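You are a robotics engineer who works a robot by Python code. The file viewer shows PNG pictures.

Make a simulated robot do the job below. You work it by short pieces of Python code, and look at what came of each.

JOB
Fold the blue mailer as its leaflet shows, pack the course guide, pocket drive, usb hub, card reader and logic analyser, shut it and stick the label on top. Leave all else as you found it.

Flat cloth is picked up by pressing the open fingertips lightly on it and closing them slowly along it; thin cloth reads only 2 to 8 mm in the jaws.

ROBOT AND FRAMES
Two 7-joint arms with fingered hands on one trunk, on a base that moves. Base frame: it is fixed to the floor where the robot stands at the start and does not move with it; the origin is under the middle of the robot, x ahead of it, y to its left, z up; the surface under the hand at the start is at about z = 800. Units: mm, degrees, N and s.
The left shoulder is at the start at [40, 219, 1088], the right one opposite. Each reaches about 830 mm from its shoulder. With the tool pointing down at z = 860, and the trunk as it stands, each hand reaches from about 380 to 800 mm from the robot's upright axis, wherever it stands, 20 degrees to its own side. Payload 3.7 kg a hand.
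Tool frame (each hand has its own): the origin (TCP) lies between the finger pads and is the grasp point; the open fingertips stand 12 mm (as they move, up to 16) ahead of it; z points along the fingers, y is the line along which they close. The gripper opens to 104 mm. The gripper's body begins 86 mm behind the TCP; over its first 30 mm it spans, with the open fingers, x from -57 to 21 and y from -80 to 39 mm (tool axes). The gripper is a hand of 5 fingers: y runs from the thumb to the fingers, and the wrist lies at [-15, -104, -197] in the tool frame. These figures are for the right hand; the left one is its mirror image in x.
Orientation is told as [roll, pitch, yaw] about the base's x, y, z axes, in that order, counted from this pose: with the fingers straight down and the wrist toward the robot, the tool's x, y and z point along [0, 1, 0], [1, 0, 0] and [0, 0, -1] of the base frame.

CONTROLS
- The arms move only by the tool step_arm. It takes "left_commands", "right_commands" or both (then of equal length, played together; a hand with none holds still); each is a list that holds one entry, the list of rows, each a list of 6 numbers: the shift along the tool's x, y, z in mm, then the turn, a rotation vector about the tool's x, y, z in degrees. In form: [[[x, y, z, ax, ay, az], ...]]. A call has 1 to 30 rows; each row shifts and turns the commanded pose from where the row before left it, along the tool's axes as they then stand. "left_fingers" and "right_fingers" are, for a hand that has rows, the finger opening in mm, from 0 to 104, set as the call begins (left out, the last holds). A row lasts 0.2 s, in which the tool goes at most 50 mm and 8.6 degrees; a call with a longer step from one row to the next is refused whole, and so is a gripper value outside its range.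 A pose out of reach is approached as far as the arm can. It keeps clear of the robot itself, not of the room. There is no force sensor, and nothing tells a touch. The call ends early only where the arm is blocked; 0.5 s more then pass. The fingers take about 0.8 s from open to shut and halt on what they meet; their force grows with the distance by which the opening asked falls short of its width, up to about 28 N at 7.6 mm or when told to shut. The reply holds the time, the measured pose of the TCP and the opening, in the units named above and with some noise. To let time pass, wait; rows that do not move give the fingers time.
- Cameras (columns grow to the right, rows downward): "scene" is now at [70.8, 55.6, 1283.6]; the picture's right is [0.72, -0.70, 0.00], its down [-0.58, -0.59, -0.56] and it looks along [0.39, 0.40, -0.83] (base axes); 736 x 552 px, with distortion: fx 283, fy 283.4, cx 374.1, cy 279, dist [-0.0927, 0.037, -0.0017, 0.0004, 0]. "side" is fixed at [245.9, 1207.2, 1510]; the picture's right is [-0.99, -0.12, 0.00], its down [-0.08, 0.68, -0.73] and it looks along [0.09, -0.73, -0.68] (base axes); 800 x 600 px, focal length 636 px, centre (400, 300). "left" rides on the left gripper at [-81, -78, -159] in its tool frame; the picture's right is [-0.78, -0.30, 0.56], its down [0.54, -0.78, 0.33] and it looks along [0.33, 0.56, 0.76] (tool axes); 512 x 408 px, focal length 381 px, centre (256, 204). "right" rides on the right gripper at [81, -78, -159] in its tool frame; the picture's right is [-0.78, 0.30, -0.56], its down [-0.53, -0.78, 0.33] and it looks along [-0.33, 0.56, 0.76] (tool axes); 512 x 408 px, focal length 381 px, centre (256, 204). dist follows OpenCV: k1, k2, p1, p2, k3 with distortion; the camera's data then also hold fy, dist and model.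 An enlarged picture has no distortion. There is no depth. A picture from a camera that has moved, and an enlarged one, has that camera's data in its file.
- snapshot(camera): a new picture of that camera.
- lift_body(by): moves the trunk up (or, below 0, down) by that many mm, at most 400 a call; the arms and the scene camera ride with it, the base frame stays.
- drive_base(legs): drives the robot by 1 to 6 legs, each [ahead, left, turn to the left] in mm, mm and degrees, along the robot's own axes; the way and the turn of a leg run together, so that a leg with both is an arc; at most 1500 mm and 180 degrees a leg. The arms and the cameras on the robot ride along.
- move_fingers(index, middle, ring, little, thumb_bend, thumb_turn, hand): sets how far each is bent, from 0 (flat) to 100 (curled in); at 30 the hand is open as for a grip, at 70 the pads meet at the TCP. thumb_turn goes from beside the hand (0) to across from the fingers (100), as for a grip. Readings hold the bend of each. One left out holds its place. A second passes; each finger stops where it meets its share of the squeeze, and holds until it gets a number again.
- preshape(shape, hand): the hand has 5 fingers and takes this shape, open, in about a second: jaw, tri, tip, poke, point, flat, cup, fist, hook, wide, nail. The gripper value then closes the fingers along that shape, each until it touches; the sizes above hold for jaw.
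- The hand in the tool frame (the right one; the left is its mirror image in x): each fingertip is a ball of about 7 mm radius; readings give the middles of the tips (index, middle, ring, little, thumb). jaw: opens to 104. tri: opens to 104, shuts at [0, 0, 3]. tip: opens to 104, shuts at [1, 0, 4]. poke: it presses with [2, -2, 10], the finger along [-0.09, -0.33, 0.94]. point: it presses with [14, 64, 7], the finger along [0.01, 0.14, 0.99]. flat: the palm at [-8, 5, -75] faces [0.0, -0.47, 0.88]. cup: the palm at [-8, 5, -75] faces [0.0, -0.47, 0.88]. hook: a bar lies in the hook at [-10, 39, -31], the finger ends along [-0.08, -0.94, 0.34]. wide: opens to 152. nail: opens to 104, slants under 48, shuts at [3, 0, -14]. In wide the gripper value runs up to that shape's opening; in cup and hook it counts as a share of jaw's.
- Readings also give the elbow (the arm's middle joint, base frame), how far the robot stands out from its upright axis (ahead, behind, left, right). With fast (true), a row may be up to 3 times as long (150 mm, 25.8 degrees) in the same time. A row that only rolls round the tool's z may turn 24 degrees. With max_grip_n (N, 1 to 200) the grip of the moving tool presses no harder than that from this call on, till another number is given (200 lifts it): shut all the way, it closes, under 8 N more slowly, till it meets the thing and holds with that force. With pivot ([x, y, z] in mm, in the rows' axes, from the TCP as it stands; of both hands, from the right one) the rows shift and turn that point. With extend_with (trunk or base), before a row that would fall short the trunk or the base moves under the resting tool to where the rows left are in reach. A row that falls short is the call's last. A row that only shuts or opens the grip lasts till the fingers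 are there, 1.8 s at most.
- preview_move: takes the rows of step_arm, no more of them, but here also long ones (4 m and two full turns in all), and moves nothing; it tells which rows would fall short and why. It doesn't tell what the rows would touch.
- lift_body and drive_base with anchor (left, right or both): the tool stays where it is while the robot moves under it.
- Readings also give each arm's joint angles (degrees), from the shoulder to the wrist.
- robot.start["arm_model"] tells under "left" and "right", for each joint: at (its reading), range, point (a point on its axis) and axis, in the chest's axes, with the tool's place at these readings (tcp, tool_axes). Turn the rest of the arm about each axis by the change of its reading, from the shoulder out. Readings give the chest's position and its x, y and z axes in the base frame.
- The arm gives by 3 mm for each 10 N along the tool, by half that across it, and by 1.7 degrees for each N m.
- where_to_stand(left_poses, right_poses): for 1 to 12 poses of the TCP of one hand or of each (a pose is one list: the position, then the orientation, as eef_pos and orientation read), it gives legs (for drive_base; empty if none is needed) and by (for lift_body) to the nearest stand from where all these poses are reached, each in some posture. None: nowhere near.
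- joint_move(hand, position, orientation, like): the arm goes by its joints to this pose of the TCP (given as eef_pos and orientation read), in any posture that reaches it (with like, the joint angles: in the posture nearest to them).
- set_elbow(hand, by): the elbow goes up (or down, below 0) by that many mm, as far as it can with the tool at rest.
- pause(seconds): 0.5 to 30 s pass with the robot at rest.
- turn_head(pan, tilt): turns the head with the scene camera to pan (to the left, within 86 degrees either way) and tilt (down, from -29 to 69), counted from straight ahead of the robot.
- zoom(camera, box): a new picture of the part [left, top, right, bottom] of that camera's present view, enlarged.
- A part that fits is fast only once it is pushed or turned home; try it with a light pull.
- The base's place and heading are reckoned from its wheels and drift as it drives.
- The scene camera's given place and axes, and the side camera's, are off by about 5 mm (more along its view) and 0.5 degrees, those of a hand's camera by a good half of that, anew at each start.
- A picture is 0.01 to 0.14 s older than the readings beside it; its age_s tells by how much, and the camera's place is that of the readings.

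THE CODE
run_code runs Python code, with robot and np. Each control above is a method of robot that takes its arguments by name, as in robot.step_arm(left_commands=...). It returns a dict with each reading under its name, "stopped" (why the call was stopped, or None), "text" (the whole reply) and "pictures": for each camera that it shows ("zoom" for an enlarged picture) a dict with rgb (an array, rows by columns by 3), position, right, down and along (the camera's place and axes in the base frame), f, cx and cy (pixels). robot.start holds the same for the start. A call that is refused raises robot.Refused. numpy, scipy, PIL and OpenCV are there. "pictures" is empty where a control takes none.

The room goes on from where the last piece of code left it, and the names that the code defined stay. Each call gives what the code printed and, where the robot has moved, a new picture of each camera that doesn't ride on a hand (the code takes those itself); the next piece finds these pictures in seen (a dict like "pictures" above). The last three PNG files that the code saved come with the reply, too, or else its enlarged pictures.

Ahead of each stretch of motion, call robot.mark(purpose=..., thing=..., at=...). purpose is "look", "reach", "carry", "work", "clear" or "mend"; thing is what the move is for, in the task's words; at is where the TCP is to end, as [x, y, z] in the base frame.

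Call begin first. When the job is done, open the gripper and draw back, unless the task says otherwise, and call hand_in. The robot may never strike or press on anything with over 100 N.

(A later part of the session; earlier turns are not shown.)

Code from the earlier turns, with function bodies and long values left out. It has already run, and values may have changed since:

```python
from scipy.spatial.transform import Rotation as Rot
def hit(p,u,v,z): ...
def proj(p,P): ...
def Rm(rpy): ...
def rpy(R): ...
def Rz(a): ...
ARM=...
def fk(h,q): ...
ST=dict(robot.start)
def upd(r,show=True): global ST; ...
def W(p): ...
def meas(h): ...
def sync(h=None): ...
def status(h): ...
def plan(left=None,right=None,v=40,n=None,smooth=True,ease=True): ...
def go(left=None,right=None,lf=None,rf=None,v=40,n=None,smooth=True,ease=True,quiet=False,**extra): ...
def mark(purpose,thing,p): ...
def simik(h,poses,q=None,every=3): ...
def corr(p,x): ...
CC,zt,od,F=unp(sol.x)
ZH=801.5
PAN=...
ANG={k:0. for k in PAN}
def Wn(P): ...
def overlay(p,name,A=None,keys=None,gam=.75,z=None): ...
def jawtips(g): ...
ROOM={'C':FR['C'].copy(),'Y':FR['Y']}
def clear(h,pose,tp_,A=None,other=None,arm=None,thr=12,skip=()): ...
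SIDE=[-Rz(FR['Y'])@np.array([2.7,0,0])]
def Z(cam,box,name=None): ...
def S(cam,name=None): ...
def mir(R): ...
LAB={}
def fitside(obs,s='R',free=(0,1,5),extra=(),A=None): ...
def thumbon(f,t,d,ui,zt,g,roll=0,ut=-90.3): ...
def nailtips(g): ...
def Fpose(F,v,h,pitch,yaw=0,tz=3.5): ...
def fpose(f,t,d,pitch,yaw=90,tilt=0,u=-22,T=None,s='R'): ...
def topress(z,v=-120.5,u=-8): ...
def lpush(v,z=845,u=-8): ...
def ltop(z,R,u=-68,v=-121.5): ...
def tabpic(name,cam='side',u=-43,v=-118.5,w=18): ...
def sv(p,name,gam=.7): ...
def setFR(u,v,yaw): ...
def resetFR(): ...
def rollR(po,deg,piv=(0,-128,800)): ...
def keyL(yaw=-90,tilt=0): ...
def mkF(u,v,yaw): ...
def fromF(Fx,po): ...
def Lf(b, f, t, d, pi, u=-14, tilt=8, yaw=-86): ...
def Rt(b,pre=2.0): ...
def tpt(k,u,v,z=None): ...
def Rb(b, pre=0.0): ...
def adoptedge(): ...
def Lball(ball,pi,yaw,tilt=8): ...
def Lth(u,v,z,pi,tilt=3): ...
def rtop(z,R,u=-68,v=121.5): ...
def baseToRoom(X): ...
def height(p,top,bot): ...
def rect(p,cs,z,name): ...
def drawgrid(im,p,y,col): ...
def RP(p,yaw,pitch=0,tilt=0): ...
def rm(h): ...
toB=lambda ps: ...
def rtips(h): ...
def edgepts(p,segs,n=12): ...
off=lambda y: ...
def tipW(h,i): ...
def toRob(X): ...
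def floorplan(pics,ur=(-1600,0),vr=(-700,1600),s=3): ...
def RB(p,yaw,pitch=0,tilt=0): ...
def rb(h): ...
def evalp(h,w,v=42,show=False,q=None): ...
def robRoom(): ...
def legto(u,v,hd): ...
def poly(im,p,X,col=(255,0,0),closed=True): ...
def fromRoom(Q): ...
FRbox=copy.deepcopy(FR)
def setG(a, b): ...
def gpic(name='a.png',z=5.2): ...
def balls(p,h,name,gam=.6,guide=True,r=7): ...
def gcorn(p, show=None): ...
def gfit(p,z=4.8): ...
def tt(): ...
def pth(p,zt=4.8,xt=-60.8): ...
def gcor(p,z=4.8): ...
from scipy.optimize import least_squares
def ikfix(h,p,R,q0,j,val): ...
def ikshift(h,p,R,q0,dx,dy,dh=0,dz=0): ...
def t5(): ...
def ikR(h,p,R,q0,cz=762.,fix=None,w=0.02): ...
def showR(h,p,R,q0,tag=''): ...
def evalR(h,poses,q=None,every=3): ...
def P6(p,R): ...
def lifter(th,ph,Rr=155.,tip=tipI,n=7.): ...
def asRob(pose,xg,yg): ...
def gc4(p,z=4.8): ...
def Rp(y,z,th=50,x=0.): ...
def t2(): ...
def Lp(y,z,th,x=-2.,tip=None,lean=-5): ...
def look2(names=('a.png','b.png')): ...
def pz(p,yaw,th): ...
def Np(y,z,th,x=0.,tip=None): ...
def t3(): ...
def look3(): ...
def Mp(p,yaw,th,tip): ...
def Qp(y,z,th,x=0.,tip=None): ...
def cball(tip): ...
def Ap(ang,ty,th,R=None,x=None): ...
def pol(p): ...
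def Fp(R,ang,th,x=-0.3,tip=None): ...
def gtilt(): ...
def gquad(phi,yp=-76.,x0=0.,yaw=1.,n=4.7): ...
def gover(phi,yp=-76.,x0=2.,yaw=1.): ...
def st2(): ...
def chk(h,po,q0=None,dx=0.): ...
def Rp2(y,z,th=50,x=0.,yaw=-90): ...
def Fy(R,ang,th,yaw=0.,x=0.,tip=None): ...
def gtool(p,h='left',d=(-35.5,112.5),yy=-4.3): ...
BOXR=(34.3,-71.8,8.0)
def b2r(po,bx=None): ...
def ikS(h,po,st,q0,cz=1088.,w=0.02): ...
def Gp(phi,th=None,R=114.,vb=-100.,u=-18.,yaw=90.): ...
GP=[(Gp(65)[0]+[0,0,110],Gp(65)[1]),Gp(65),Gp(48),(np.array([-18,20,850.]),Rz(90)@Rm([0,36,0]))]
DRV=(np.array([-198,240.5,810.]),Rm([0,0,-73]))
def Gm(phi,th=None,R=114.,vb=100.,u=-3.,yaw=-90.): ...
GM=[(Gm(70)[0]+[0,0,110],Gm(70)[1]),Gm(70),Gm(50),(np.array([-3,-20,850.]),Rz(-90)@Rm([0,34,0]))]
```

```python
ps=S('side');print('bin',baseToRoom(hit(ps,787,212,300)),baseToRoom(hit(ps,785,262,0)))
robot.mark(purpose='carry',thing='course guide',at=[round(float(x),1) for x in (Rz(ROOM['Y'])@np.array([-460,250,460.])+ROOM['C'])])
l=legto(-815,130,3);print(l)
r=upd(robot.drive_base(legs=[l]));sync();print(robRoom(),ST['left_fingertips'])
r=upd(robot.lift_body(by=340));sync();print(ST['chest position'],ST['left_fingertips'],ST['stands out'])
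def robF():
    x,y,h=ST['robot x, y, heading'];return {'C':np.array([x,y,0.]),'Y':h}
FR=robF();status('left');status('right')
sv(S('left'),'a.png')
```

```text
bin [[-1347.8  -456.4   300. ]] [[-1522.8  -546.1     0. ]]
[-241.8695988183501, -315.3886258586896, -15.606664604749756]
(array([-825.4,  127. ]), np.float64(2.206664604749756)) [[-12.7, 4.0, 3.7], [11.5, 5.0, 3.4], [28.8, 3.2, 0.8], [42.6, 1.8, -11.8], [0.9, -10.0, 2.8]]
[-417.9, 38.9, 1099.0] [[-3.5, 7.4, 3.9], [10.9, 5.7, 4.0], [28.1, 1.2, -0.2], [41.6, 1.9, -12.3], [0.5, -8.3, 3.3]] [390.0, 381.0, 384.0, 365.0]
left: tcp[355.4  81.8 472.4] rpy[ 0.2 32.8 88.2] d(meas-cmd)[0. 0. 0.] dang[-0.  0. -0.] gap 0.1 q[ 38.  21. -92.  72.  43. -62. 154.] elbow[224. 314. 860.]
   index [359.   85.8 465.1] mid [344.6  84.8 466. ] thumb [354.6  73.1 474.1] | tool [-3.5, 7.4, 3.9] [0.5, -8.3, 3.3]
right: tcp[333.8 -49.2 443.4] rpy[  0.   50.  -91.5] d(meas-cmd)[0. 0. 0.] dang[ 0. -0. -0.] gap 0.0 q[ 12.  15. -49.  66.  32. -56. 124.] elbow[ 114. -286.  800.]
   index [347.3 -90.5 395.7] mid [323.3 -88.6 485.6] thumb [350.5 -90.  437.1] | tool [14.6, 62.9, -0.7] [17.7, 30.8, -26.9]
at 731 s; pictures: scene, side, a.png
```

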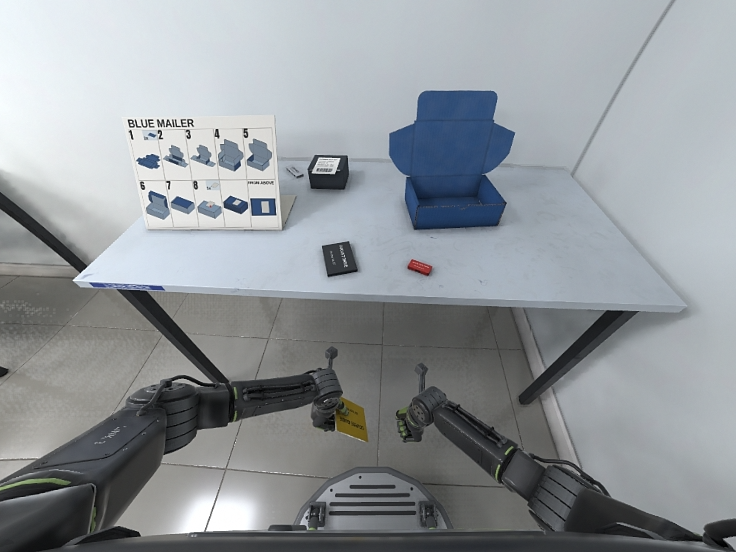

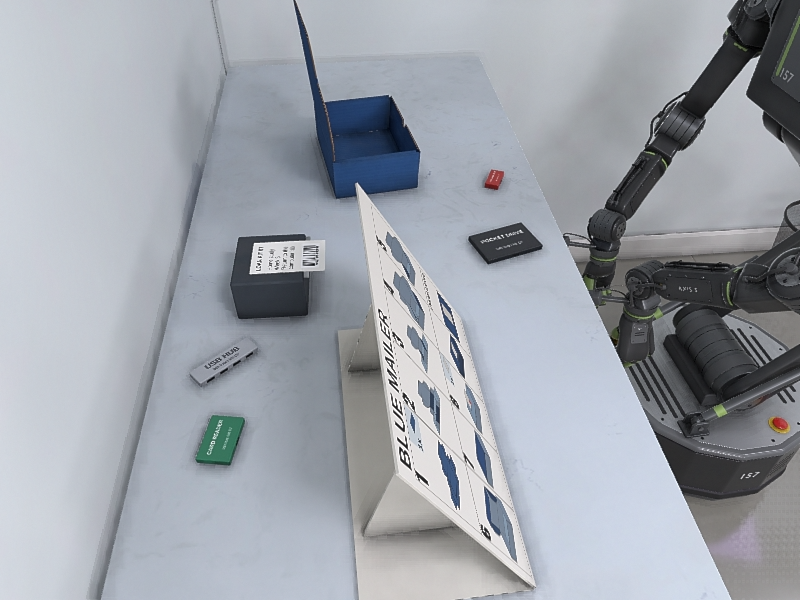

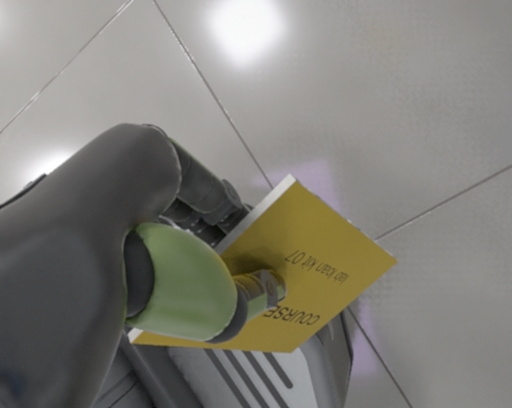

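```python
def gpnp(p,px):
    # px: cover corners: top index side, bottom index side, bottom little side, top little side
    pp,Rr=meas('left');Q=np.array([[-52.5,0,0],[-52.5,0,148],[52.5,0,148],[52.5,0,0]],float)
    def f(x):
        X=Q@Rot.from_rotvec(x[3:]).as_matrix().T+x[:3];return (proj(p,pp+X@Rr.T)-np.array(px)).ravel()
    s=least_squares(f,[3,-4,-35,0,0,0]);Rg=Rot.from_rotvec(s.x[3:]).as_matrix()
    X=Q@Rg.T+s.x[:3];t=Rg.T@(np.array([0,-2,3.])-s.x[:3])
    print('rms',np.sqrt((s.fun**2).mean()).round(1),'rot',np.degrees(s.x[3:]).round(1),'pinch at',t.round(1));print(X.round(1));return X
pl=S('left');X1=gpnp(pl,[(297,181),(398,260),(290,352),(131,340)])
X0=gpnp(pl,[(305,187),(408,262),(293,342),(134,331)])
LP=[(np.array([350,130,560.]),Rz(65)@Rm([0,22,0])),(np.array([360,190,720.]),Rz(15)@Rm([0,8,0])),(np.array([385,180,900.]),Rz(-40)@Rm([0,5,0])),(np.array([420,130,1030.]),Rz(-84)@Rm([0,14,0]))]
RPp=[(np.array([340,-140,560.]),Rz(-65)@Rm([0,36,0])),(np.array([350,-240,730.]),Rz(-25)@Rm([0,15,0])),(np.array([360,-290,900.]),Rz(10)@Rm([0,0,0])),(np.array([365,-300,980.]),Rz(25)@Rm([0,-5,0]))]
pl_=plan(LP,RPp,v=40);print(len(pl_['left']))
simik('left',pl_['left']);simik('right',pl_['right'])
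```

```text
rms 0.4 rot [  0.2  -0.2 -11.9] pinch at [-5.6  1.8 38.9]
[[-46.1   6.  -36. ]
 [-46.6   5.6 112. ]
 [ 56.1 -16.  112.3]
 [ 56.6 -15.7 -35.7]]
rms 0.2 rot [-0.2 -1.6 -6.6] pinch at [-3.3  2.7 38.4]
[[-48.1   0.8 -36.7]
 [-52.1   1.5 111.2]
 [ 52.1 -10.6 114.1]
 [ 56.2 -11.3 -33.8]]
27
0 tcp [354.  88. 482.] err 0 m 29 [ 27.  22. -73.  75.  32. -71. 143.] elb [183. 315. 834.] wr [340. 103. 705.]
3 tcp [350. 125. 550.] err 0 m 25 [ 18.  25. -56.  94.  17. -90. 120.] elb [141. 335. 823.] wr [328. 115. 773.]
6 tcp [354. 158. 617.] err 0 m 21 [ 20.  35. -58. 110.  16. -94. 105.] elb [145. 383. 851.] wr [311. 141. 836.]
9 tcp [359. 184. 681.] err 0 m 21 [ 29.  47. -64. 123.  20. -91.  93.] elb [161. 434. 904.] wr [293. 172. 894.]
12 tcp [361. 190. 748.] err 0 m 11 [ 41.  56. -69. 133.  28. -85.  79.] elb [172. 469. 961.] wr [282. 196. 957.]
15 tcp [369. 187. 818.] err 0 m 8 [ 55.  64. -69. 136.  46. -75.  58.] elb [ 174.  491. 1016.] wr [ 294.  223. 1025.]
18 tcp [382. 181. 886.] err 0 m 11 [ 68.  66. -67. 133.  70. -70.  31.] elb [ 178.  497. 1054.] wr [ 321.  244. 1092.]
21 tcp [396. 168. 950.] err 0 m 22 [ 83.  60. -68. 122.  91. -76.   6.] elb [ 217.  479. 1085.] wr [ 365.  237. 1161.]
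24 tcp [ 414.  141. 1011.] err 0 m 31 [ 97.  48. -75. 107. 107. -84. -15.] elb [ 266.  437. 1133.] wr [ 414.  201. 1226.]
26 tcp [ 420.  130. 1030.] err 0 m 29 [102.  44. -78. 102. 112. -86. -22.] elb [ 279.  419. 1153.] wr [ 429.  185. 1247.]
0 tcp [334. -56. 451.] err 0 m 37 [  9.  14. -44.  68.  29. -60. 121.] elb [ 104. -285.  794.] wr [ 319. -137.  660.]
3 tcp [ 337. -102.  507.] err 0 m 39 [  7.  19. -39.  84.  24. -76. 110.] elb [  95. -315.  799.] wr [ 332. -160.  723.]
6 tcp [ 340. -145.  567.] err 0 m 28 [ 12.  29. -44.  97.  27. -87. 105.] elb [ 115. -363.  823.] wr [ 339. -177.  788.]
9 tcp [ 344. -183.  624.] err 0 m 27 [ 21.  42. -54. 110.  32. -88. 103.] elb [ 140. -422.  871.] wr [ 327. -197.  846.]
12 tcp [ 347. -217.  680.] err 0 m 23 [ 33.  53. -64. 121.  35. -88.  99.] elb [ 159. -466.  930.] wr [ 312. -217.  901.]
15 tcp [ 351. -244.  741.] err 0 m 13 [ 44.  63. -71. 131.  37. -86.  90.] elb [ 158. -497.  987.] wr [ 295. -239.  958.]
18 tcp [ 354. -268.  808.] err 0 m 6 [ 51.  75. -68. 138.  44. -77.  75.] elb [ 123. -525. 1041.] wr [ 276. -275. 1017.]
21 tcp [ 359. -286.  878.] err 0 m 2 [ 56.  87. -61. 142.  57. -66.  55.] elb [  77. -539. 1086.] wr [ 263. -312. 1078.]
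24 tcp [ 363. -297.  953.] err 0 m 6 [ 62.  95. -51. 138.  81. -59.  28.] elb [  38. -541. 1114.] wr [ 260. -352. 1144.]
26 tcp [ 365. -300.  980.] err 0 m 9 [ 63.  96. -48. 135.  90. -59.  19.] elb [  32. -541. 1118.] wr [ 261. -365. 1167.]
at 731 s; pictures: none, as the robot has not moved
```

```python
LP=[(np.array([380,120,560.]),Rz(65)@Rm([0,22,0])),(np.array([420,170,720.]),Rz(15)@Rm([0,8,0])),(np.array([440,170,900.]),Rz(-35)@Rm([0,5,0])),(np.array([450,130,1030.]),Rz(-74)@Rm([0,14,0]))]
RPp=[(np.array([370,-140,560.]),Rz(-65)@Rm([0,36,0])),(np.array([400,-240,730.]),Rz(-25)@Rm([0,15,0])),(np.array([420,-290,900.]),Rz(10)@Rm([0,0,0])),(np.array([430,-310,980.]),Rz(25)@Rm([0,-5,0]))]
mark('carry','course guide',LP[-1][0])
go(left=LP,right=RPp,v=38)
print(ST['left_fingertips'],ST['chest position'])
sv(S('left'),'a.png')
```

```text
left: tcp[ 451.   130.8 1028.6] rpy[ -0.3  13.8 -73.8] d(meas-cmd)[ 1.   0.8 -1.4] dang[-0.3  0.2  0.3] gap 0.1 q[109.  42. -89.  97. 113. -80. -17.] elbow[ 274.  416. 1182.]
   index [ 449.3  123.8 1023.1] mid [ 462.7  129.5 1023.3] thumb [ 450.1  139.  1028.1] | tool [-3.5, 7.4, 3.9] [1.5, -7.7, 2.4]
right: tcp[ 429.4 -309.4  981. ] rpy[ 0.1 -5.  24.8] d(meas-cmd)[-0.6  0.6  1. ] dang[ 0.1  0.  -0.2] gap 0.0 q[ 52.  81. -34. 122.  85. -67.  15.] elbow[  95. -532. 1075.]
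   index [ 480.1 -269.8  987.2] mid [ 422.8 -323.  1037.8] thumb [ 447.8 -281.4 1010.5] | tool [14.6, 62.9, -0.7] [17.7, 30.8, -26.9]
[[-3.5, 7.4, 3.9], [10.9, 5.7, 4.0], [26.9, 2.2, 0.5], [41.6, 1.9, -12.3], [1.5, -7.7, 2.4]] [-417.1, 39.6, 1100.1]
at 737 s; pictures: scene, side, a.png
```

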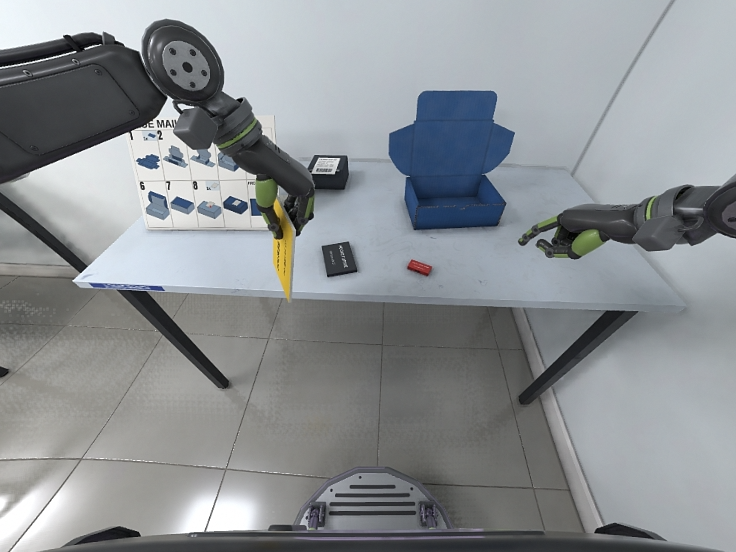

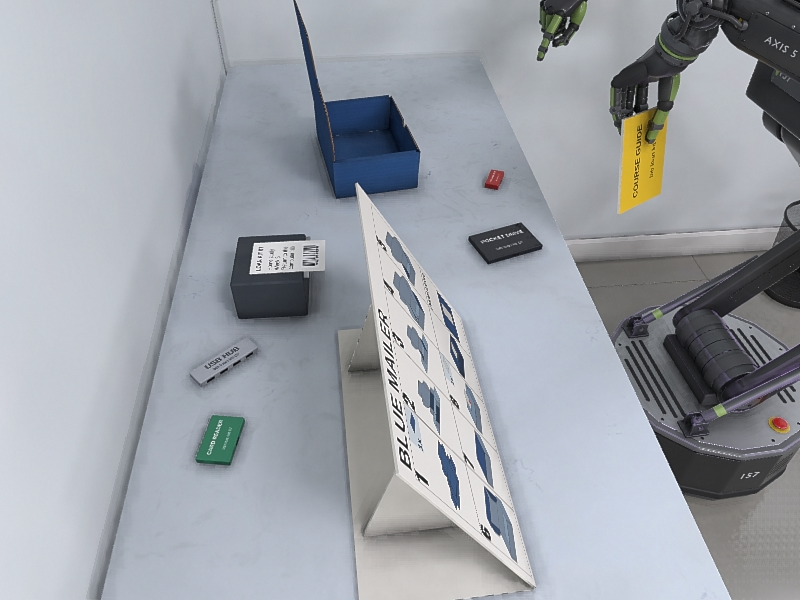

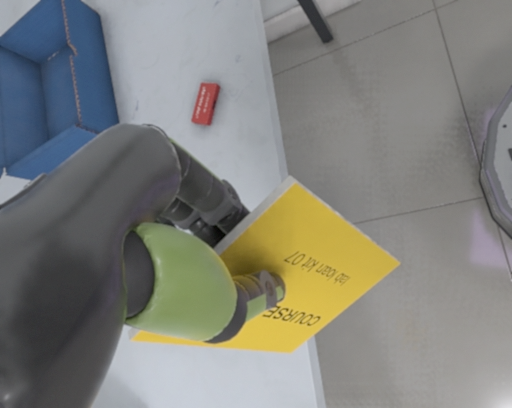

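```python
print({k:(v[0],v[1],np.round(v[3],1).tolist()) for k,v in PAN.items() if k in('floor','F','Bk','lid','tuck','wL','wR','oL','sL','iL','oR','iR')},ZH)
FR=dict(FRbox)
z=Z('scene',[380,80,530,240],'a.png')
```

```text
{'floor': (None, None, [[-81.3, -126.5], [81.3, -126.5], [81.3, 126.5], [-81.3, 126.5]]), 'F': ('floor', (-81.3, 0), [[-81.3, -123.5], [-160.0, -123.5], [-160.0, -10.5], [-149.5, 0.0], [-160.0, 10.5], [-160.0, 123.5], [-81.3, 123.5]]), 'Bk': ('floor', (81.3, 0), [[81.3, -123.5], [158.7, -123.5], [158.7, 123.5], [81.3, 123.5]]), 'lid': ('Bk', (158.7, 0), [[158.7, -114.5], [316.5, -114.5], [316.5, 114.5], [158.7, 114.5]]), 'tuck': ('lid', (316.5, 0), [[316.5, -110.0], [367.0, -110.0], [381.0, -103.0], [387.0, -89.0], [387.0, 89.0], [381.0, 103.0], [367.0, 110.0], [316.5, 110.0]]), 'oL': ('floor', (0, 126.5), [[-82.8, 126.5], [-82.8, 205.0], [82.8, 205.0], [82.8, 126.5]]), 'sL': ('oL', (0, 205), [[-78.5, 205.0], [-78.5, 211.5], [78.5, 211.5], [78.5, 205.0]]), 'iL': ('sL', (0, 211.5), [[-78.5, 211.5], [-75.7, 287.3], [-58.0, 287.3], [-56.0, 290.5], [-30.0, 290.5], [-28.0, 287.3], [28.0, 287.3], [30.0, 290.5], [56.0, 290.5], [58.0, 287.3], [75.7, 287.3], [78.5, 211.5]]), 'wL': ('lid', (0, 114.5), [[160.0, 114.5], [165.0, 132.0], [176.0, 149.0], [197.0, 168.0], [227.0, 184.0], [287.0, 184.0], [310.0, 114.5]]), 'oR': ('floor', (0, -126.5), [[-82.8, -126.5], [-82.8, -205.0], [82.8, -205.0], [82.8, -126.5]]), 'iR': ('sR', (0, -211.5), [[-78.5, -211.5], [-75.7, -287.3], [-58.0, -287.3], [-56.0, -290.5], [-30.0, -290.5], [-28.0, -287.3], [28.0, -287.3], [30.0, -290.5], [56.0, -290.5], [58.0, -287.3], [75.7, -287.3], [78.5, -211.5]]), 'wR': ('lid', (0, -114.5), [[160.0, -114.5], [165.0, -132.0], [176.0, -149.0], [197.0, -168.0], [227.0, -184.0], [287.0, -184.0],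 [310.0, -114.5]])} 801.5
at 737 s; pictures: a.png
```

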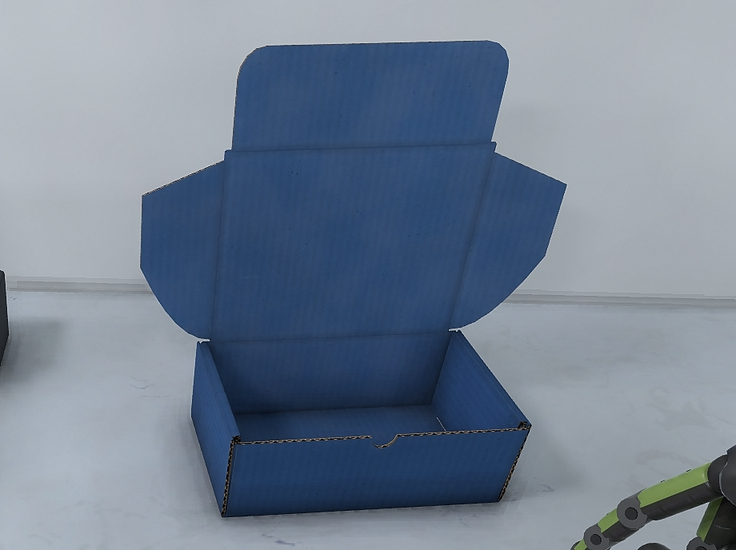

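```python
overlay(z,'a.png')
print(CC,SIDE)
```

```text
{'scene': array([5.2, 2.6, 3.9, 0.5, 0. , 0.1]), 'side': array([ 0. ,  1.5,  5.1, -0.1, -0. , -0. ]), 'left': array([ 0.2,  2.6,  0.3, -0.2,  0.1, -0.1]), 'right': array([-3. ,  2.6, -3.6, -0. , -0.3,  0. ])} [array([-2.6, -0.6,  0. ])]
at 737 s; pictures: a.png
```

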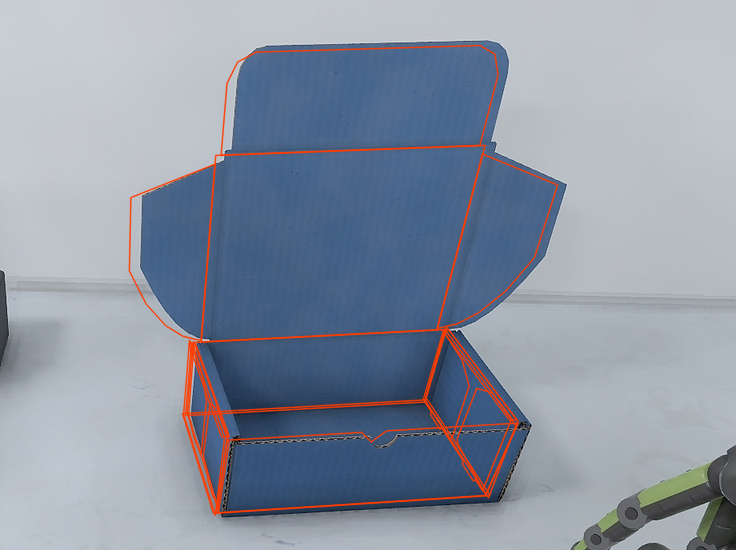

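```python
mark('carry','course guide',[-70,90,1030])
l=legto(-488,-142,3);print(l)
r=upd(robot.drive_base(legs=[l]));sync();print(robRoom(),ST['left_fingertips'],ST['chest position'])
status('left');status('right')
z=Z('scene',[250,110,480,330],'a.png');overlay(z,'b.png');pl=S('left');overlay(pl,'c.png')
```

```text
[324.8484455242383, -284.0072540066224, 0.793335395250244]
STOPPED: stopped in leg 1: the robot was blocked (the scanner: something stands in an arm's way); the commanded pose is now the measured one
(array([-601.1,  -60.1]), np.float64(2.706664604749756)) [[-3.5, 7.4, 3.9], [10.9, 5.7, 4.0], [27.7, 1.3, 0.1], [41.6, 1.9, -12.3], [1.5, -7.7, 2.4]] [-158.2, -93.1, 1099.2]
left: tcp[-168.8  189.8 1030.5] rpy[ -0.1  14.1 -79.5] d(meas-cmd)[0. 0. 0.] dang[-0.  0.  0.] gap 0.1 q[109.  42. -89.  97. 113. -80. -17.] elbow[-315.  489. 1181.]
   index [-171.2  183.  1024.9] mid [-157.3  187.3 1025.2] thumb [-168.8  198.  1030. ] | tool [-3.5, 7.4, 3.9] [1.5, -7.7, 2.4]
right: tcp[-229.4 -246.5  980.1] rpy[ 0.2 -5.1 19.5] d(meas-cmd)[0. 0. 0.] dang[-0.  0. -0.] gap 0.0 q[ 52.  81. -34. 122.  85. -67.  15.] elbow[-582. -439. 1076.]
   index [-175.3 -211.8  986.4] mid [-237.4 -259.6 1036.8] thumb [-208.6 -220.4 1009.7] | tool [14.6, 62.9, -0.7] [17.7, 30.8, -26.9]
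at 744 s; pictures: scene, side, a.png, b.png, c.png
```

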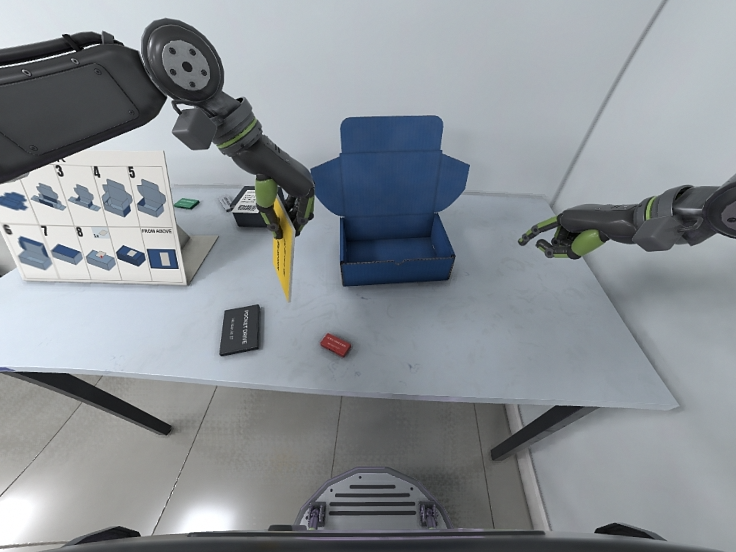

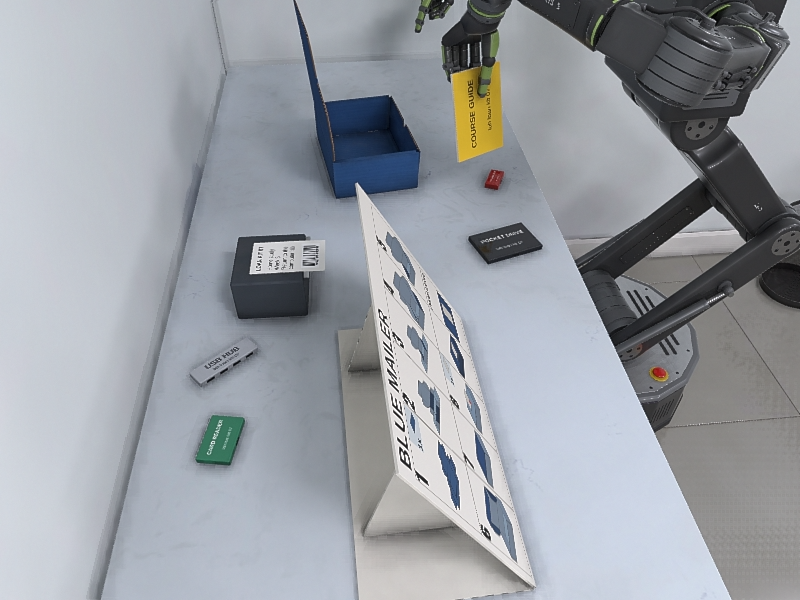

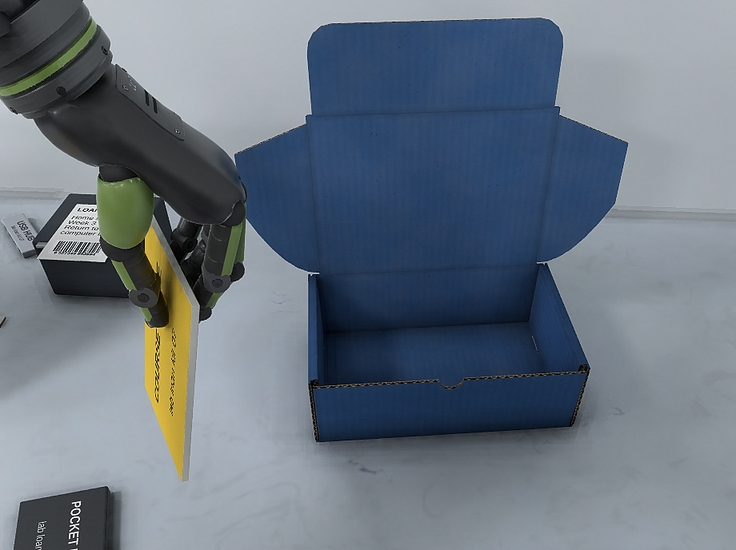

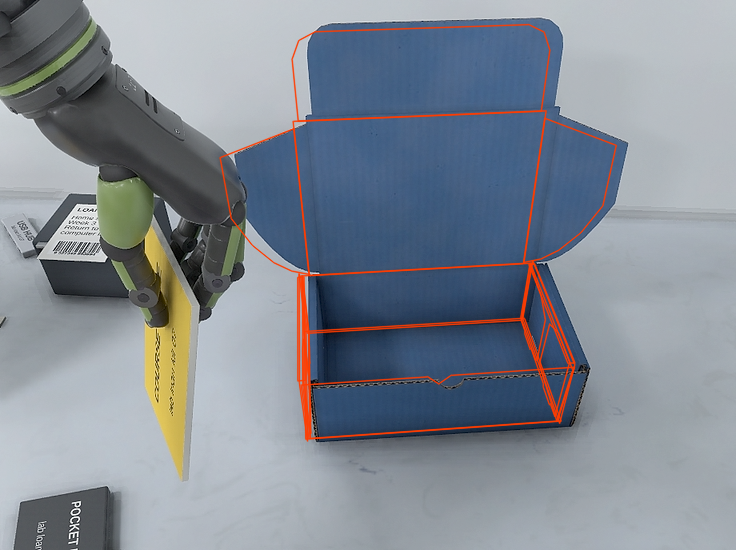

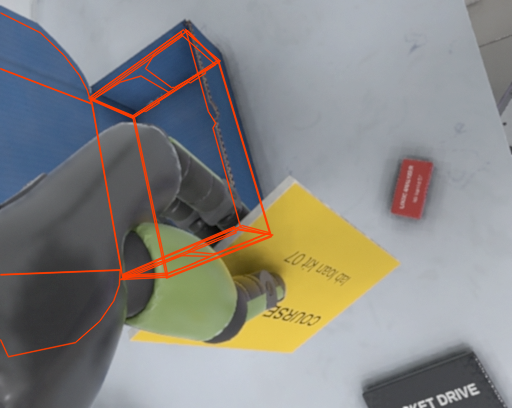

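```python
print(ST['stands out'])
for st in((-505,-35,-10),(-495,-30,-14),(-490,-30,-8),(-520,-30,-16)):
    print(st,'right elbow v',(Rz(st[2])@[95,-532,0])[1]+st[1]);q=np.array([109,42,-89,97,113,-80,-17.])
    for po in GM:
        q,e,m,Pj=ikS('left',b2r(po),st,q,1100);print('   ',np.round(q),round(e,1),round(m),'elb',np.round(Pj[3]))
    q,e,m,Pj=ikS('left',DRV,st,np.array([50,80,-60,120,100,-50,-40.]),1100);print('  drv',np.round(q),round(e,1),round(m),'elb',np.round(Pj[3]))
```

```text
[522.0, 380.0, 482.0, 603.0]
(-505, -35, -10) right elbow v -575.414301480853
    [105.  29. -88.  76. 107. -86. -23.] 0.0 29 elb [-131.  255. 1177.]
    [ 91.  31. -86.  82.  96. -79. -21.] 0.0 36 elb [-125.  267. 1108.]
    [ 95.  11. -98.  62.  96. -89. -21.] 0.0 26 elb [-111.  155. 1125.]
    [ 88.   6. -91.  55.  90. -84. -23.] 0.0 29 elb [-113.  129. 1087.]
  drv [ 54. 107. -83. 131. 115. -36. -60.] 0.0 13 elb [-431.  486. 1147.]
(-495, -30, -14) right elbow v -569.1799064607985
    [106.  35. -88.  83. 107. -86. -18.] 0.0 29 elb [-111.  268. 1176.]
    [ 91.  38. -86.  89.  96. -78. -17.] 0.0 37 elb [-105.  279. 1108.]
    [ 96.  17. -99.  70.  97. -88. -16.] 0.0 27 elb [ -87.  169. 1130.]
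    [ 88.  13. -93.  64.  91. -83. -17.] 0.0 32 elb [ -87.  144. 1091.]
  drv [ 58. 114. -91. 134. 115. -34. -63.] 0.0 10 elb [-424.  482. 1160.]
(-490, -30, -8) right elbow v -570.0440571617216
    [105.  26. -88.  78. 108. -86. -21.] 0.0 29 elb [-123.  261. 1179.]
    [ 91.  29. -86.  84.  96. -78. -19.] 0.0 37 elb [-116.  272. 1109.]
    [ 95.   8. -98.  63.  97. -89. -20.] 0.0 26 elb [-104.  160. 1126.]
    [ 88.   3. -92.  57.  90. -84. -21.] 0.0 26 elb [-106.  133. 1088.]
  drv [ 50. 106. -80. 133. 112. -35. -58.] 0.0 11 elb [-425.  493. 1148.]
(-520, -30, -16) right elbow v -567.5767710418006
    [105.  36. -89.  78. 107. -87. -21.] 0.0 28 elb [-126.  258. 1174.]
    [ 91.  38. -86.  84.  96. -79. -20.] 0.0 36 elb [-121.  269. 1107.]
    [ 95.  18. -98.  65.  96. -89. -20.] 0.0 26 elb [-105.  159. 1126.]
    [ 88.  13. -92.  59.  90. -84. -21.] 0.0 31 elb [-106.  133. 1088.]
  drv [ 61. 113. -92. 131. 117. -36. -63.] 0.0 13 elb [-429.  480. 1154.]
at 744 s; pictures: none, as the robot has not moved
```

```python
l=legto(-512,-30,-12);print(l)
r=upd(robot.drive_base(legs=[l]));sync();print(robRoom(),ST['left_fingertips'],ST['chest position'])
status('left');status('right')
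z=Z('scene',[170,120,410,330],'a.png');overlay(z,'b.png');pl=S('left');overlay(pl,'c.png')
```

```text
[86.60211166824259, 37.33335858456464, -14.706664604749756]
(array([-505.5,  -30.8]), np.float64(-12.993335395250243)) [[-3.5, 7.4, 3.9], [10.9, 5.7, 4.0], [27.7, 1.3, 0.1], [41.6, 1.9, -12.3], [1.5, -7.7, 2.4]] [-75.7, -43.8, 1099.7]
left: tcp[ -66.9   78.3 1030.4] rpy[ -0.   14.  -95.3] d(meas-cmd)[0. 0. 0.] dang[-0.  0. -0.] gap 0.1 q[109.  42. -89.  97. 113. -80. -17.] elbow[-127.  405. 1181.]
   index [ -70.9   72.4 1024.8] mid [ -56.4   72.8 1025.1] thumb [ -64.6   86.2 1029.9] | tool [-3.5, 7.4, 3.9] [1.5, -7.7, 2.4]
right: tcp[-243.  -325.9  981.2] rpy[ 0.1 -5.1  3.7] d(meas-cmd)[0. 0. 0.] dang[ 0.  0. -0.] gap 0.0 q[ 52.  81. -34. 122.  85. -67.  15.] elbow[-633. -410. 1078.]
   index [-181.5 -307.3  987.5] mid [-254.3 -336.3 1038. ] thumb [-215.9 -306.5 1010.8] | tool [14.6, 62.9, -0.7] [17.7, 30.8, -26.9]
at 746 s; pictures: scene, side, a.png, b.png, c.png
```

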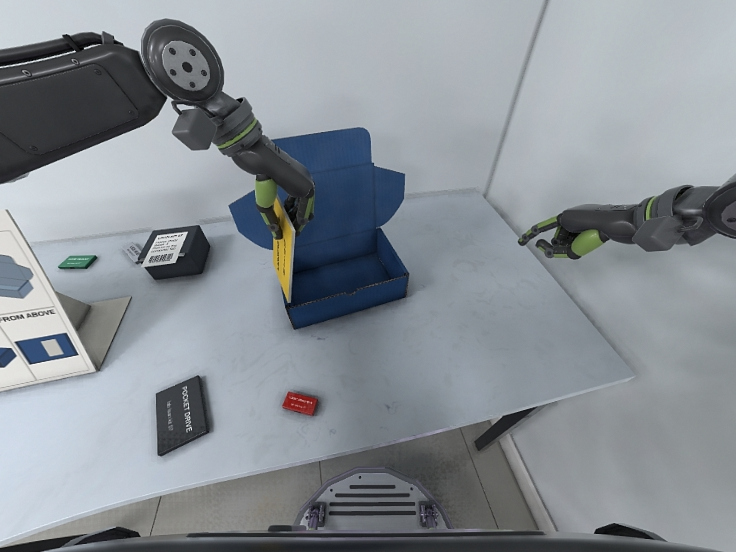

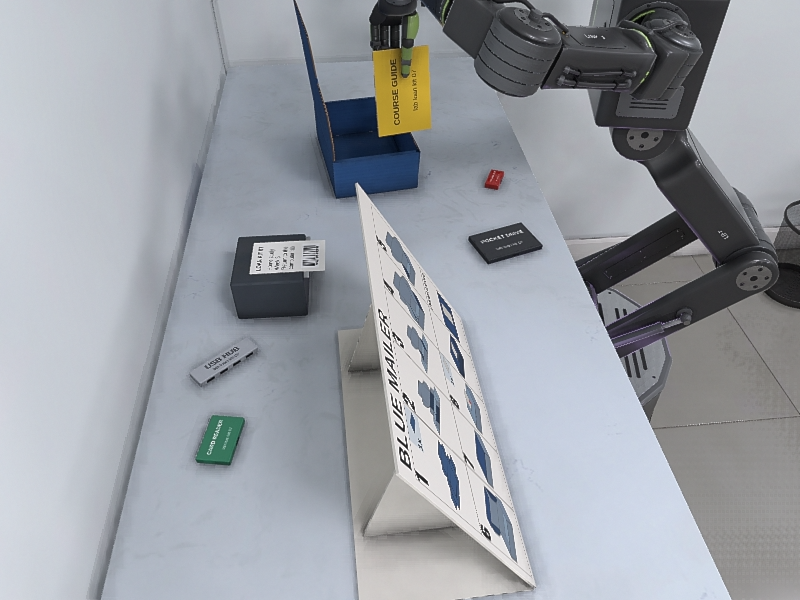

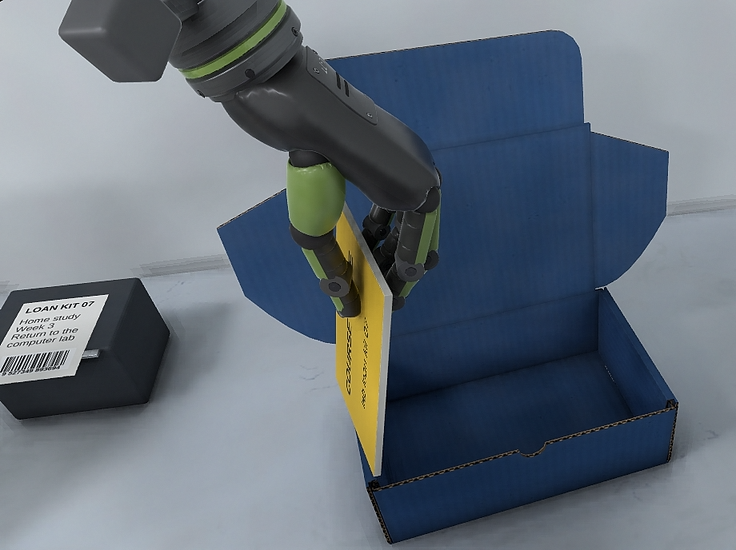

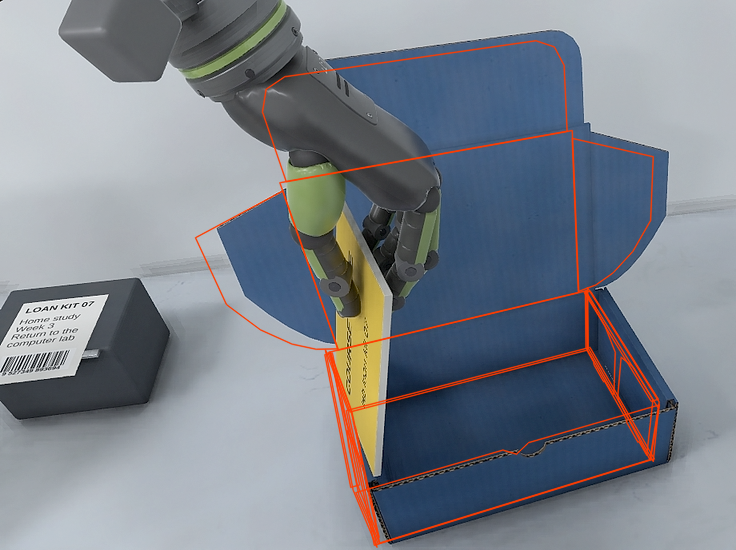

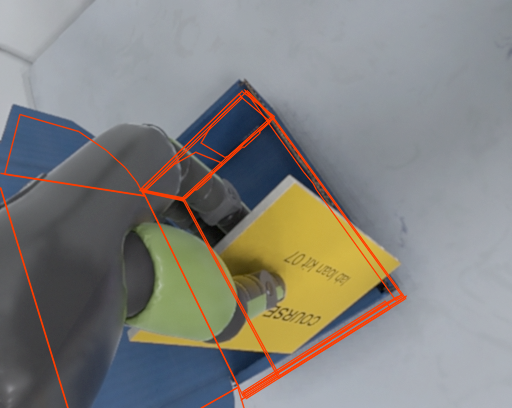

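```python
DR={'R':np.eye(3),'t':np.zeros(3)}
def fixs(cam,p):
    p=corr(p,CC[cam])
    if cam=='side':
        p['position']=DR['R']@(np.array(p['position'])+SIDE[0])+DR['t']
        for k in('right','down','along'): p[k]=DR['R']@np.array(p[k])
    return p
def fit2(obs):
    def f(x):
        r=[]
        for p,px,X in obs:
            Xw=Wn(Rz(x[2])@np.array(X,float)+[x[0],x[1],0])[0];r+=list((proj(p,Xw)[0]-px)*np.linalg.norm(p['position']-Xw)/p['f'])
        return np.array(r)
    s=least_squares(f,[0,0,0.]);print('fit',s.x.round(2),'res',s.fun.round(1));return s.x
def newFR(x): return {'C':W([x[0],x[1],0]),'Y':FR['Y']+x[2]}
def drift(x):
    # the box has not moved: all fixed things shift with it in the wheel frame
    global FR,ROOM
    F2=newFR(x);Rr=Rz(x[2]);t=F2['C']-Rr@FR['C']
    ROOM={'C':Rr@ROOM['C']+t,'Y':ROOM['Y']+x[2]};DR['t']=Rr@DR['t']+t;DR['R']=Rr@DR['R'];FR=F2
    print('room stand',robRoom())
K={'bFR':(-82.8,-128,800),'bFL':(-82.8,128,800),'tFR':(-82.8,-128,880),'tFL':(-82.8,128,880),'tBR':(82.8,-128,880),'tBL':(82.8,128,880),'iBR':(79.8,-118.5,803),'iBL':(79.8,118.5,803)}
x=fit2([(z,(669,462),K['bFR']),(z,(391,544),K['bFL']),(z,(678,402),K['tFR']),(z,(367,484),K['tFL']),(z,(607,288),K['tBR']),(z,(598,350),K['iBR']),(pl,(243,80),K['tFR'])])
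LABroom={k:baseToRoom(v)[0] for k,v in LAB.items()};print(LABroom)
drift(x)
overlay(z,'b.png');overlay(pl,'c.png');zs=Z('side',[290,70,450,210]);overlay(zs,'a.png');status('left')
```

```text
fit [ -3.2 -13.6  -1.4] res [ 1.   0.6 -3.3  0.4  0.  -0.  -2.1  1.7  0.3 -1.3  0.7 -0.4 -4.2 -3. ]
{'farR': array([230. , 288.5, 876.7]), 'farL': array([231.3, 365. , 876.8]), 'nearR': array([116.2, 290.3, 875.2])}
room stand (array([-505.4,  -30.1]), np.float64(-11.597962141653513))
left: tcp[ -65.9   90.3 1030.4] rpy[ -0.   14.  -93.9] d(meas-cmd)[0. 0. 0.] dang[-0.  0. -0.] gap 0.1 q[109.  42. -89.  97. 113. -80. -17.] elbow[-134.  416. 1181.]
   index [ -69.8   84.3 1024.8] mid [ -55.3   85.  1025.1] thumb [ -63.8   98.2 1029.9] | tool [-3.5, 7.4, 3.9] [1.5, -7.7, 2.4]
at 746 s; pictures: b.png, c.png, a.png
```

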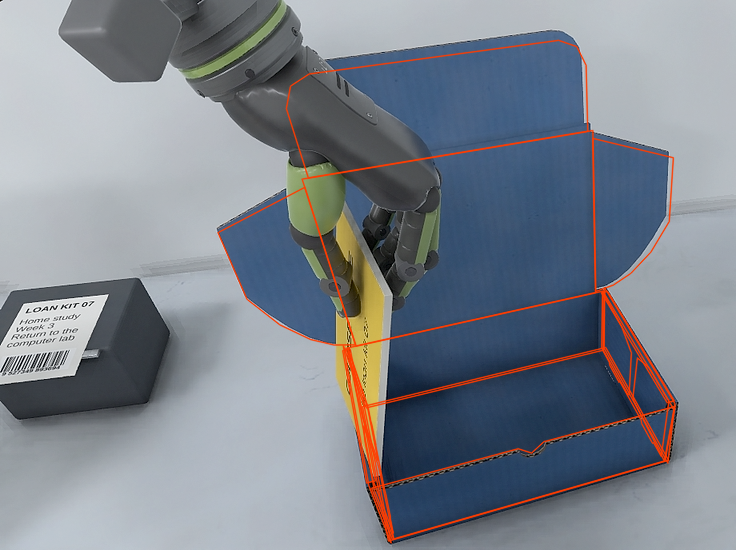

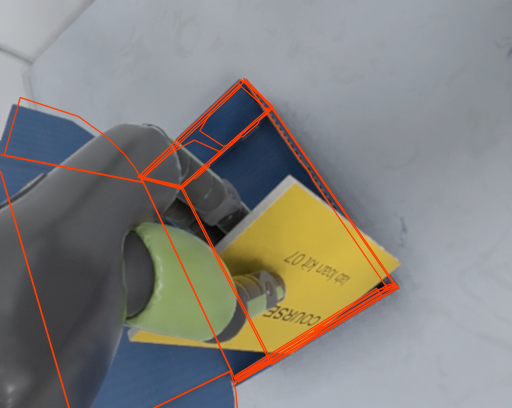

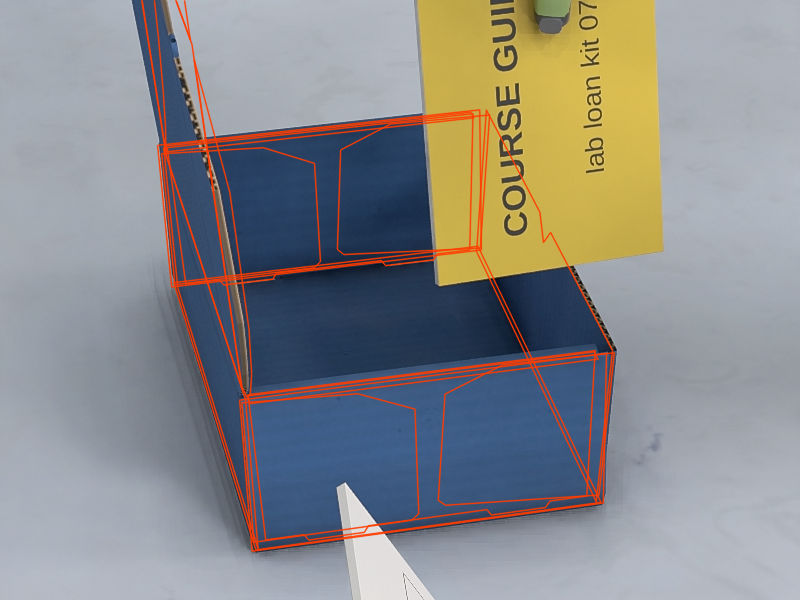

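```python
ANG['lid']=-5
X=gpnp(pl,[(298,181),(400,264),(291,352),(134,339)])
ex=(X[3]-X[0])/105;ez=(X[1]-X[0])/148;Rg2=np.c_[ex,np.cross(ez,ex),ez];eb=(X[1]+X[2])/2+Rg2[:,1]*4.7   # back corner of the lower edge, tool frame
VB=106.;U0=3.
def GL(th,z=803.,vb=VB):
    Rt_=Rz(-90)@Rm([0,th,0])@Rg2.T;return np.array([U0,vb,z])-Rt_@eb,Rt_
tb=np.array([11.,22.3,4.3])
def GF(R,al,th):
    a=np.radians(al);Rt_=Rz(-90)@Rm([0,th,0]);return np.array([U0+8,VB-R*np.cos(a),803+R*np.sin(a)])-Rt_@tb,Rt_
A_=[GL(15,905,100),GL(18,850,103),GL(22,803.5),GL(32,802.5),GL(42,802.5)]
B_=[GF(113,35,41),GF(124,26,37),GF(138,15,30),GF(151,6,22),GF(160,5.5,19),GF(166,14,17)]
for po in A_: print(np.round(po[0]),rpy(po[1]),clear('left',po,jawtips(2),thr=15))
for po in B_: print(np.round(po[0]),rpy(po[1]),clear('left',po,jawtips(30),thr=15))
simik('left',plan(A_+B_)['left'],every=2)
```

```text
rms 0.5 rot [  0.7  -0.  -11.6] pinch at [-6.4  1.  36.6]
[[-45.3   6.8 -33.6]
 [-45.6   4.9 114.4]
 [ 57.2 -16.2 114.3]
 [ 57.5 -14.4 -33.6]]
[  -4.   72. 1016.] [  -3.   14. -102.] {}
[ -4.  69. 959.] [  -3.6   16.9 -102.2] {}
[ -4.  65. 910.] [  -4.5   20.8 -102.5] {}
[ -4.  47. 900.] [  -7.    30.6 -103.5] {}
[ -4.  31. 889.] [ -10.1   40.2 -105.3] {'tuck:wrist': 15}
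[ -0.  27. 886.] [  0.  41. -90.] {}
[ -0.  10. 874.] [ -0.  37. -90.] {}
[ -0. -10. 854.] [  0.  30. -90.] {}
[ -0. -25. 831.] [  0.  22. -90.] {'floor:middletip': 9, 'floor:indextip': 9, 'table:middletip': 12, 'table:indextip': 12, 'floor:middle': 12, 'floor:ringtip': 12, 'floor:index': 13, 'table:middle': 15, 'floor:ring': 15}
[ -0. -34. 830.] [ -0.  19. -90.] {'floor:indextip': 8, 'floor:middletip': 9, 'table:indextip': 11, 'table:middletip': 12, 'floor:middle': 12, 'floor:ringtip': 12, 'floor:index': 13, 'table:middle': 15, 'table:ringtip': 15, 'floor:ring': 15}
[ -0. -35. 854.] [  0.  17. -90.] {}
0 tcp [ -51.   86. 1030.] err 0 m 32 [105.  41. -84.  93. 111. -83. -20.] elb [-127.  404. 1168.] wr [ -30.  138. 1246.]
2 tcp [  -4.   72. 1004.] err 0 m 27 [ 99.  33. -82.  76. 110. -88. -35.] elb [-112.  360. 1146.] wr [  32.  116. 1220.]
4 tcp [ -4.  67. 928.] err 0 m 30 [ 92.  31. -84.  77. 103. -85. -35.] elb [-107.  351. 1111.] wr [  32.   95. 1147.]
6 tcp [ -4.  46. 900.] err 0 m 25 [ 92.  20. -90.  66. 100. -90. -33.] elb [-105.  286. 1112.] wr [  32.   27. 1120.]
8 tcp [ -3.  30. 888.] err 0 m 21 [ 93.  10. -95.  57.  97. -94. -30.] elb [-112.  235. 1113.] wr [  26.  -24. 1103.]
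10 tcp [  0.   3. 869.] err 0 m 29 [ 90.  11. -92.  60.  92. -86. -22.] elb [-111.  240. 1099.] wr [  15.  -24. 1090.]
12 tcp [ -0. -27. 831.] err 0 m 39 [ 82.  16. -84.  65.  87. -75. -22.] elb [-110.  264. 1057.] wr [  15.   -1. 1052.]
14 tcp [  0. -35. 854.] err 0 m 40 [ 81.  17. -79.  67.  87. -75. -22.] elb [-109.  273. 1057.] wr [  15.    7. 1073.]
at 746 s; pictures: none, as the robot has not moved
```

```python
U0=-2.
A_=[GL(15,908,100),GL(18,850,103),GL(22,804.5),GL(31,803),GL(41,803)]
mark('carry','course guide',A_[-1][0])
go(left=A_,n=17)
print(ST['left_fingertips'])
z=Z('scene',[250,180,430,340],'a.png');pl=S('left');overlay(pl,'c.png');zs=Z('side',[290,50,450,210],'b.png')
```

```text
left: tcp[ -8.8  33.2 889.4] rpy[ -10.    39.5 -105.1] d(meas-cmd)[-0.1  0.9 -1.1] dang[0.3 0.2 0.2] gap 0.1 q[  96.   10. -101.   57.  105.  -91.  -34.] elbow[-112.  238. 1128.]
   index [-13.8  30.8 882.2] mid [  2.3  30.5 881.8] thumb [ -5.8  40.3 892.3] | tool [-3.5, 7.4, 3.9] [1.5, -7.7, 2.4]
[[-3.5, 7.4, 3.9], [12.3, 4.6, 4.0], [27.7, 1.3, 0.1], [41.6, 1.9, -12.3], [1.5, -7.7, 2.4]]
at 750 s; pictures: scene, side, a.png, c.png, b.png
```

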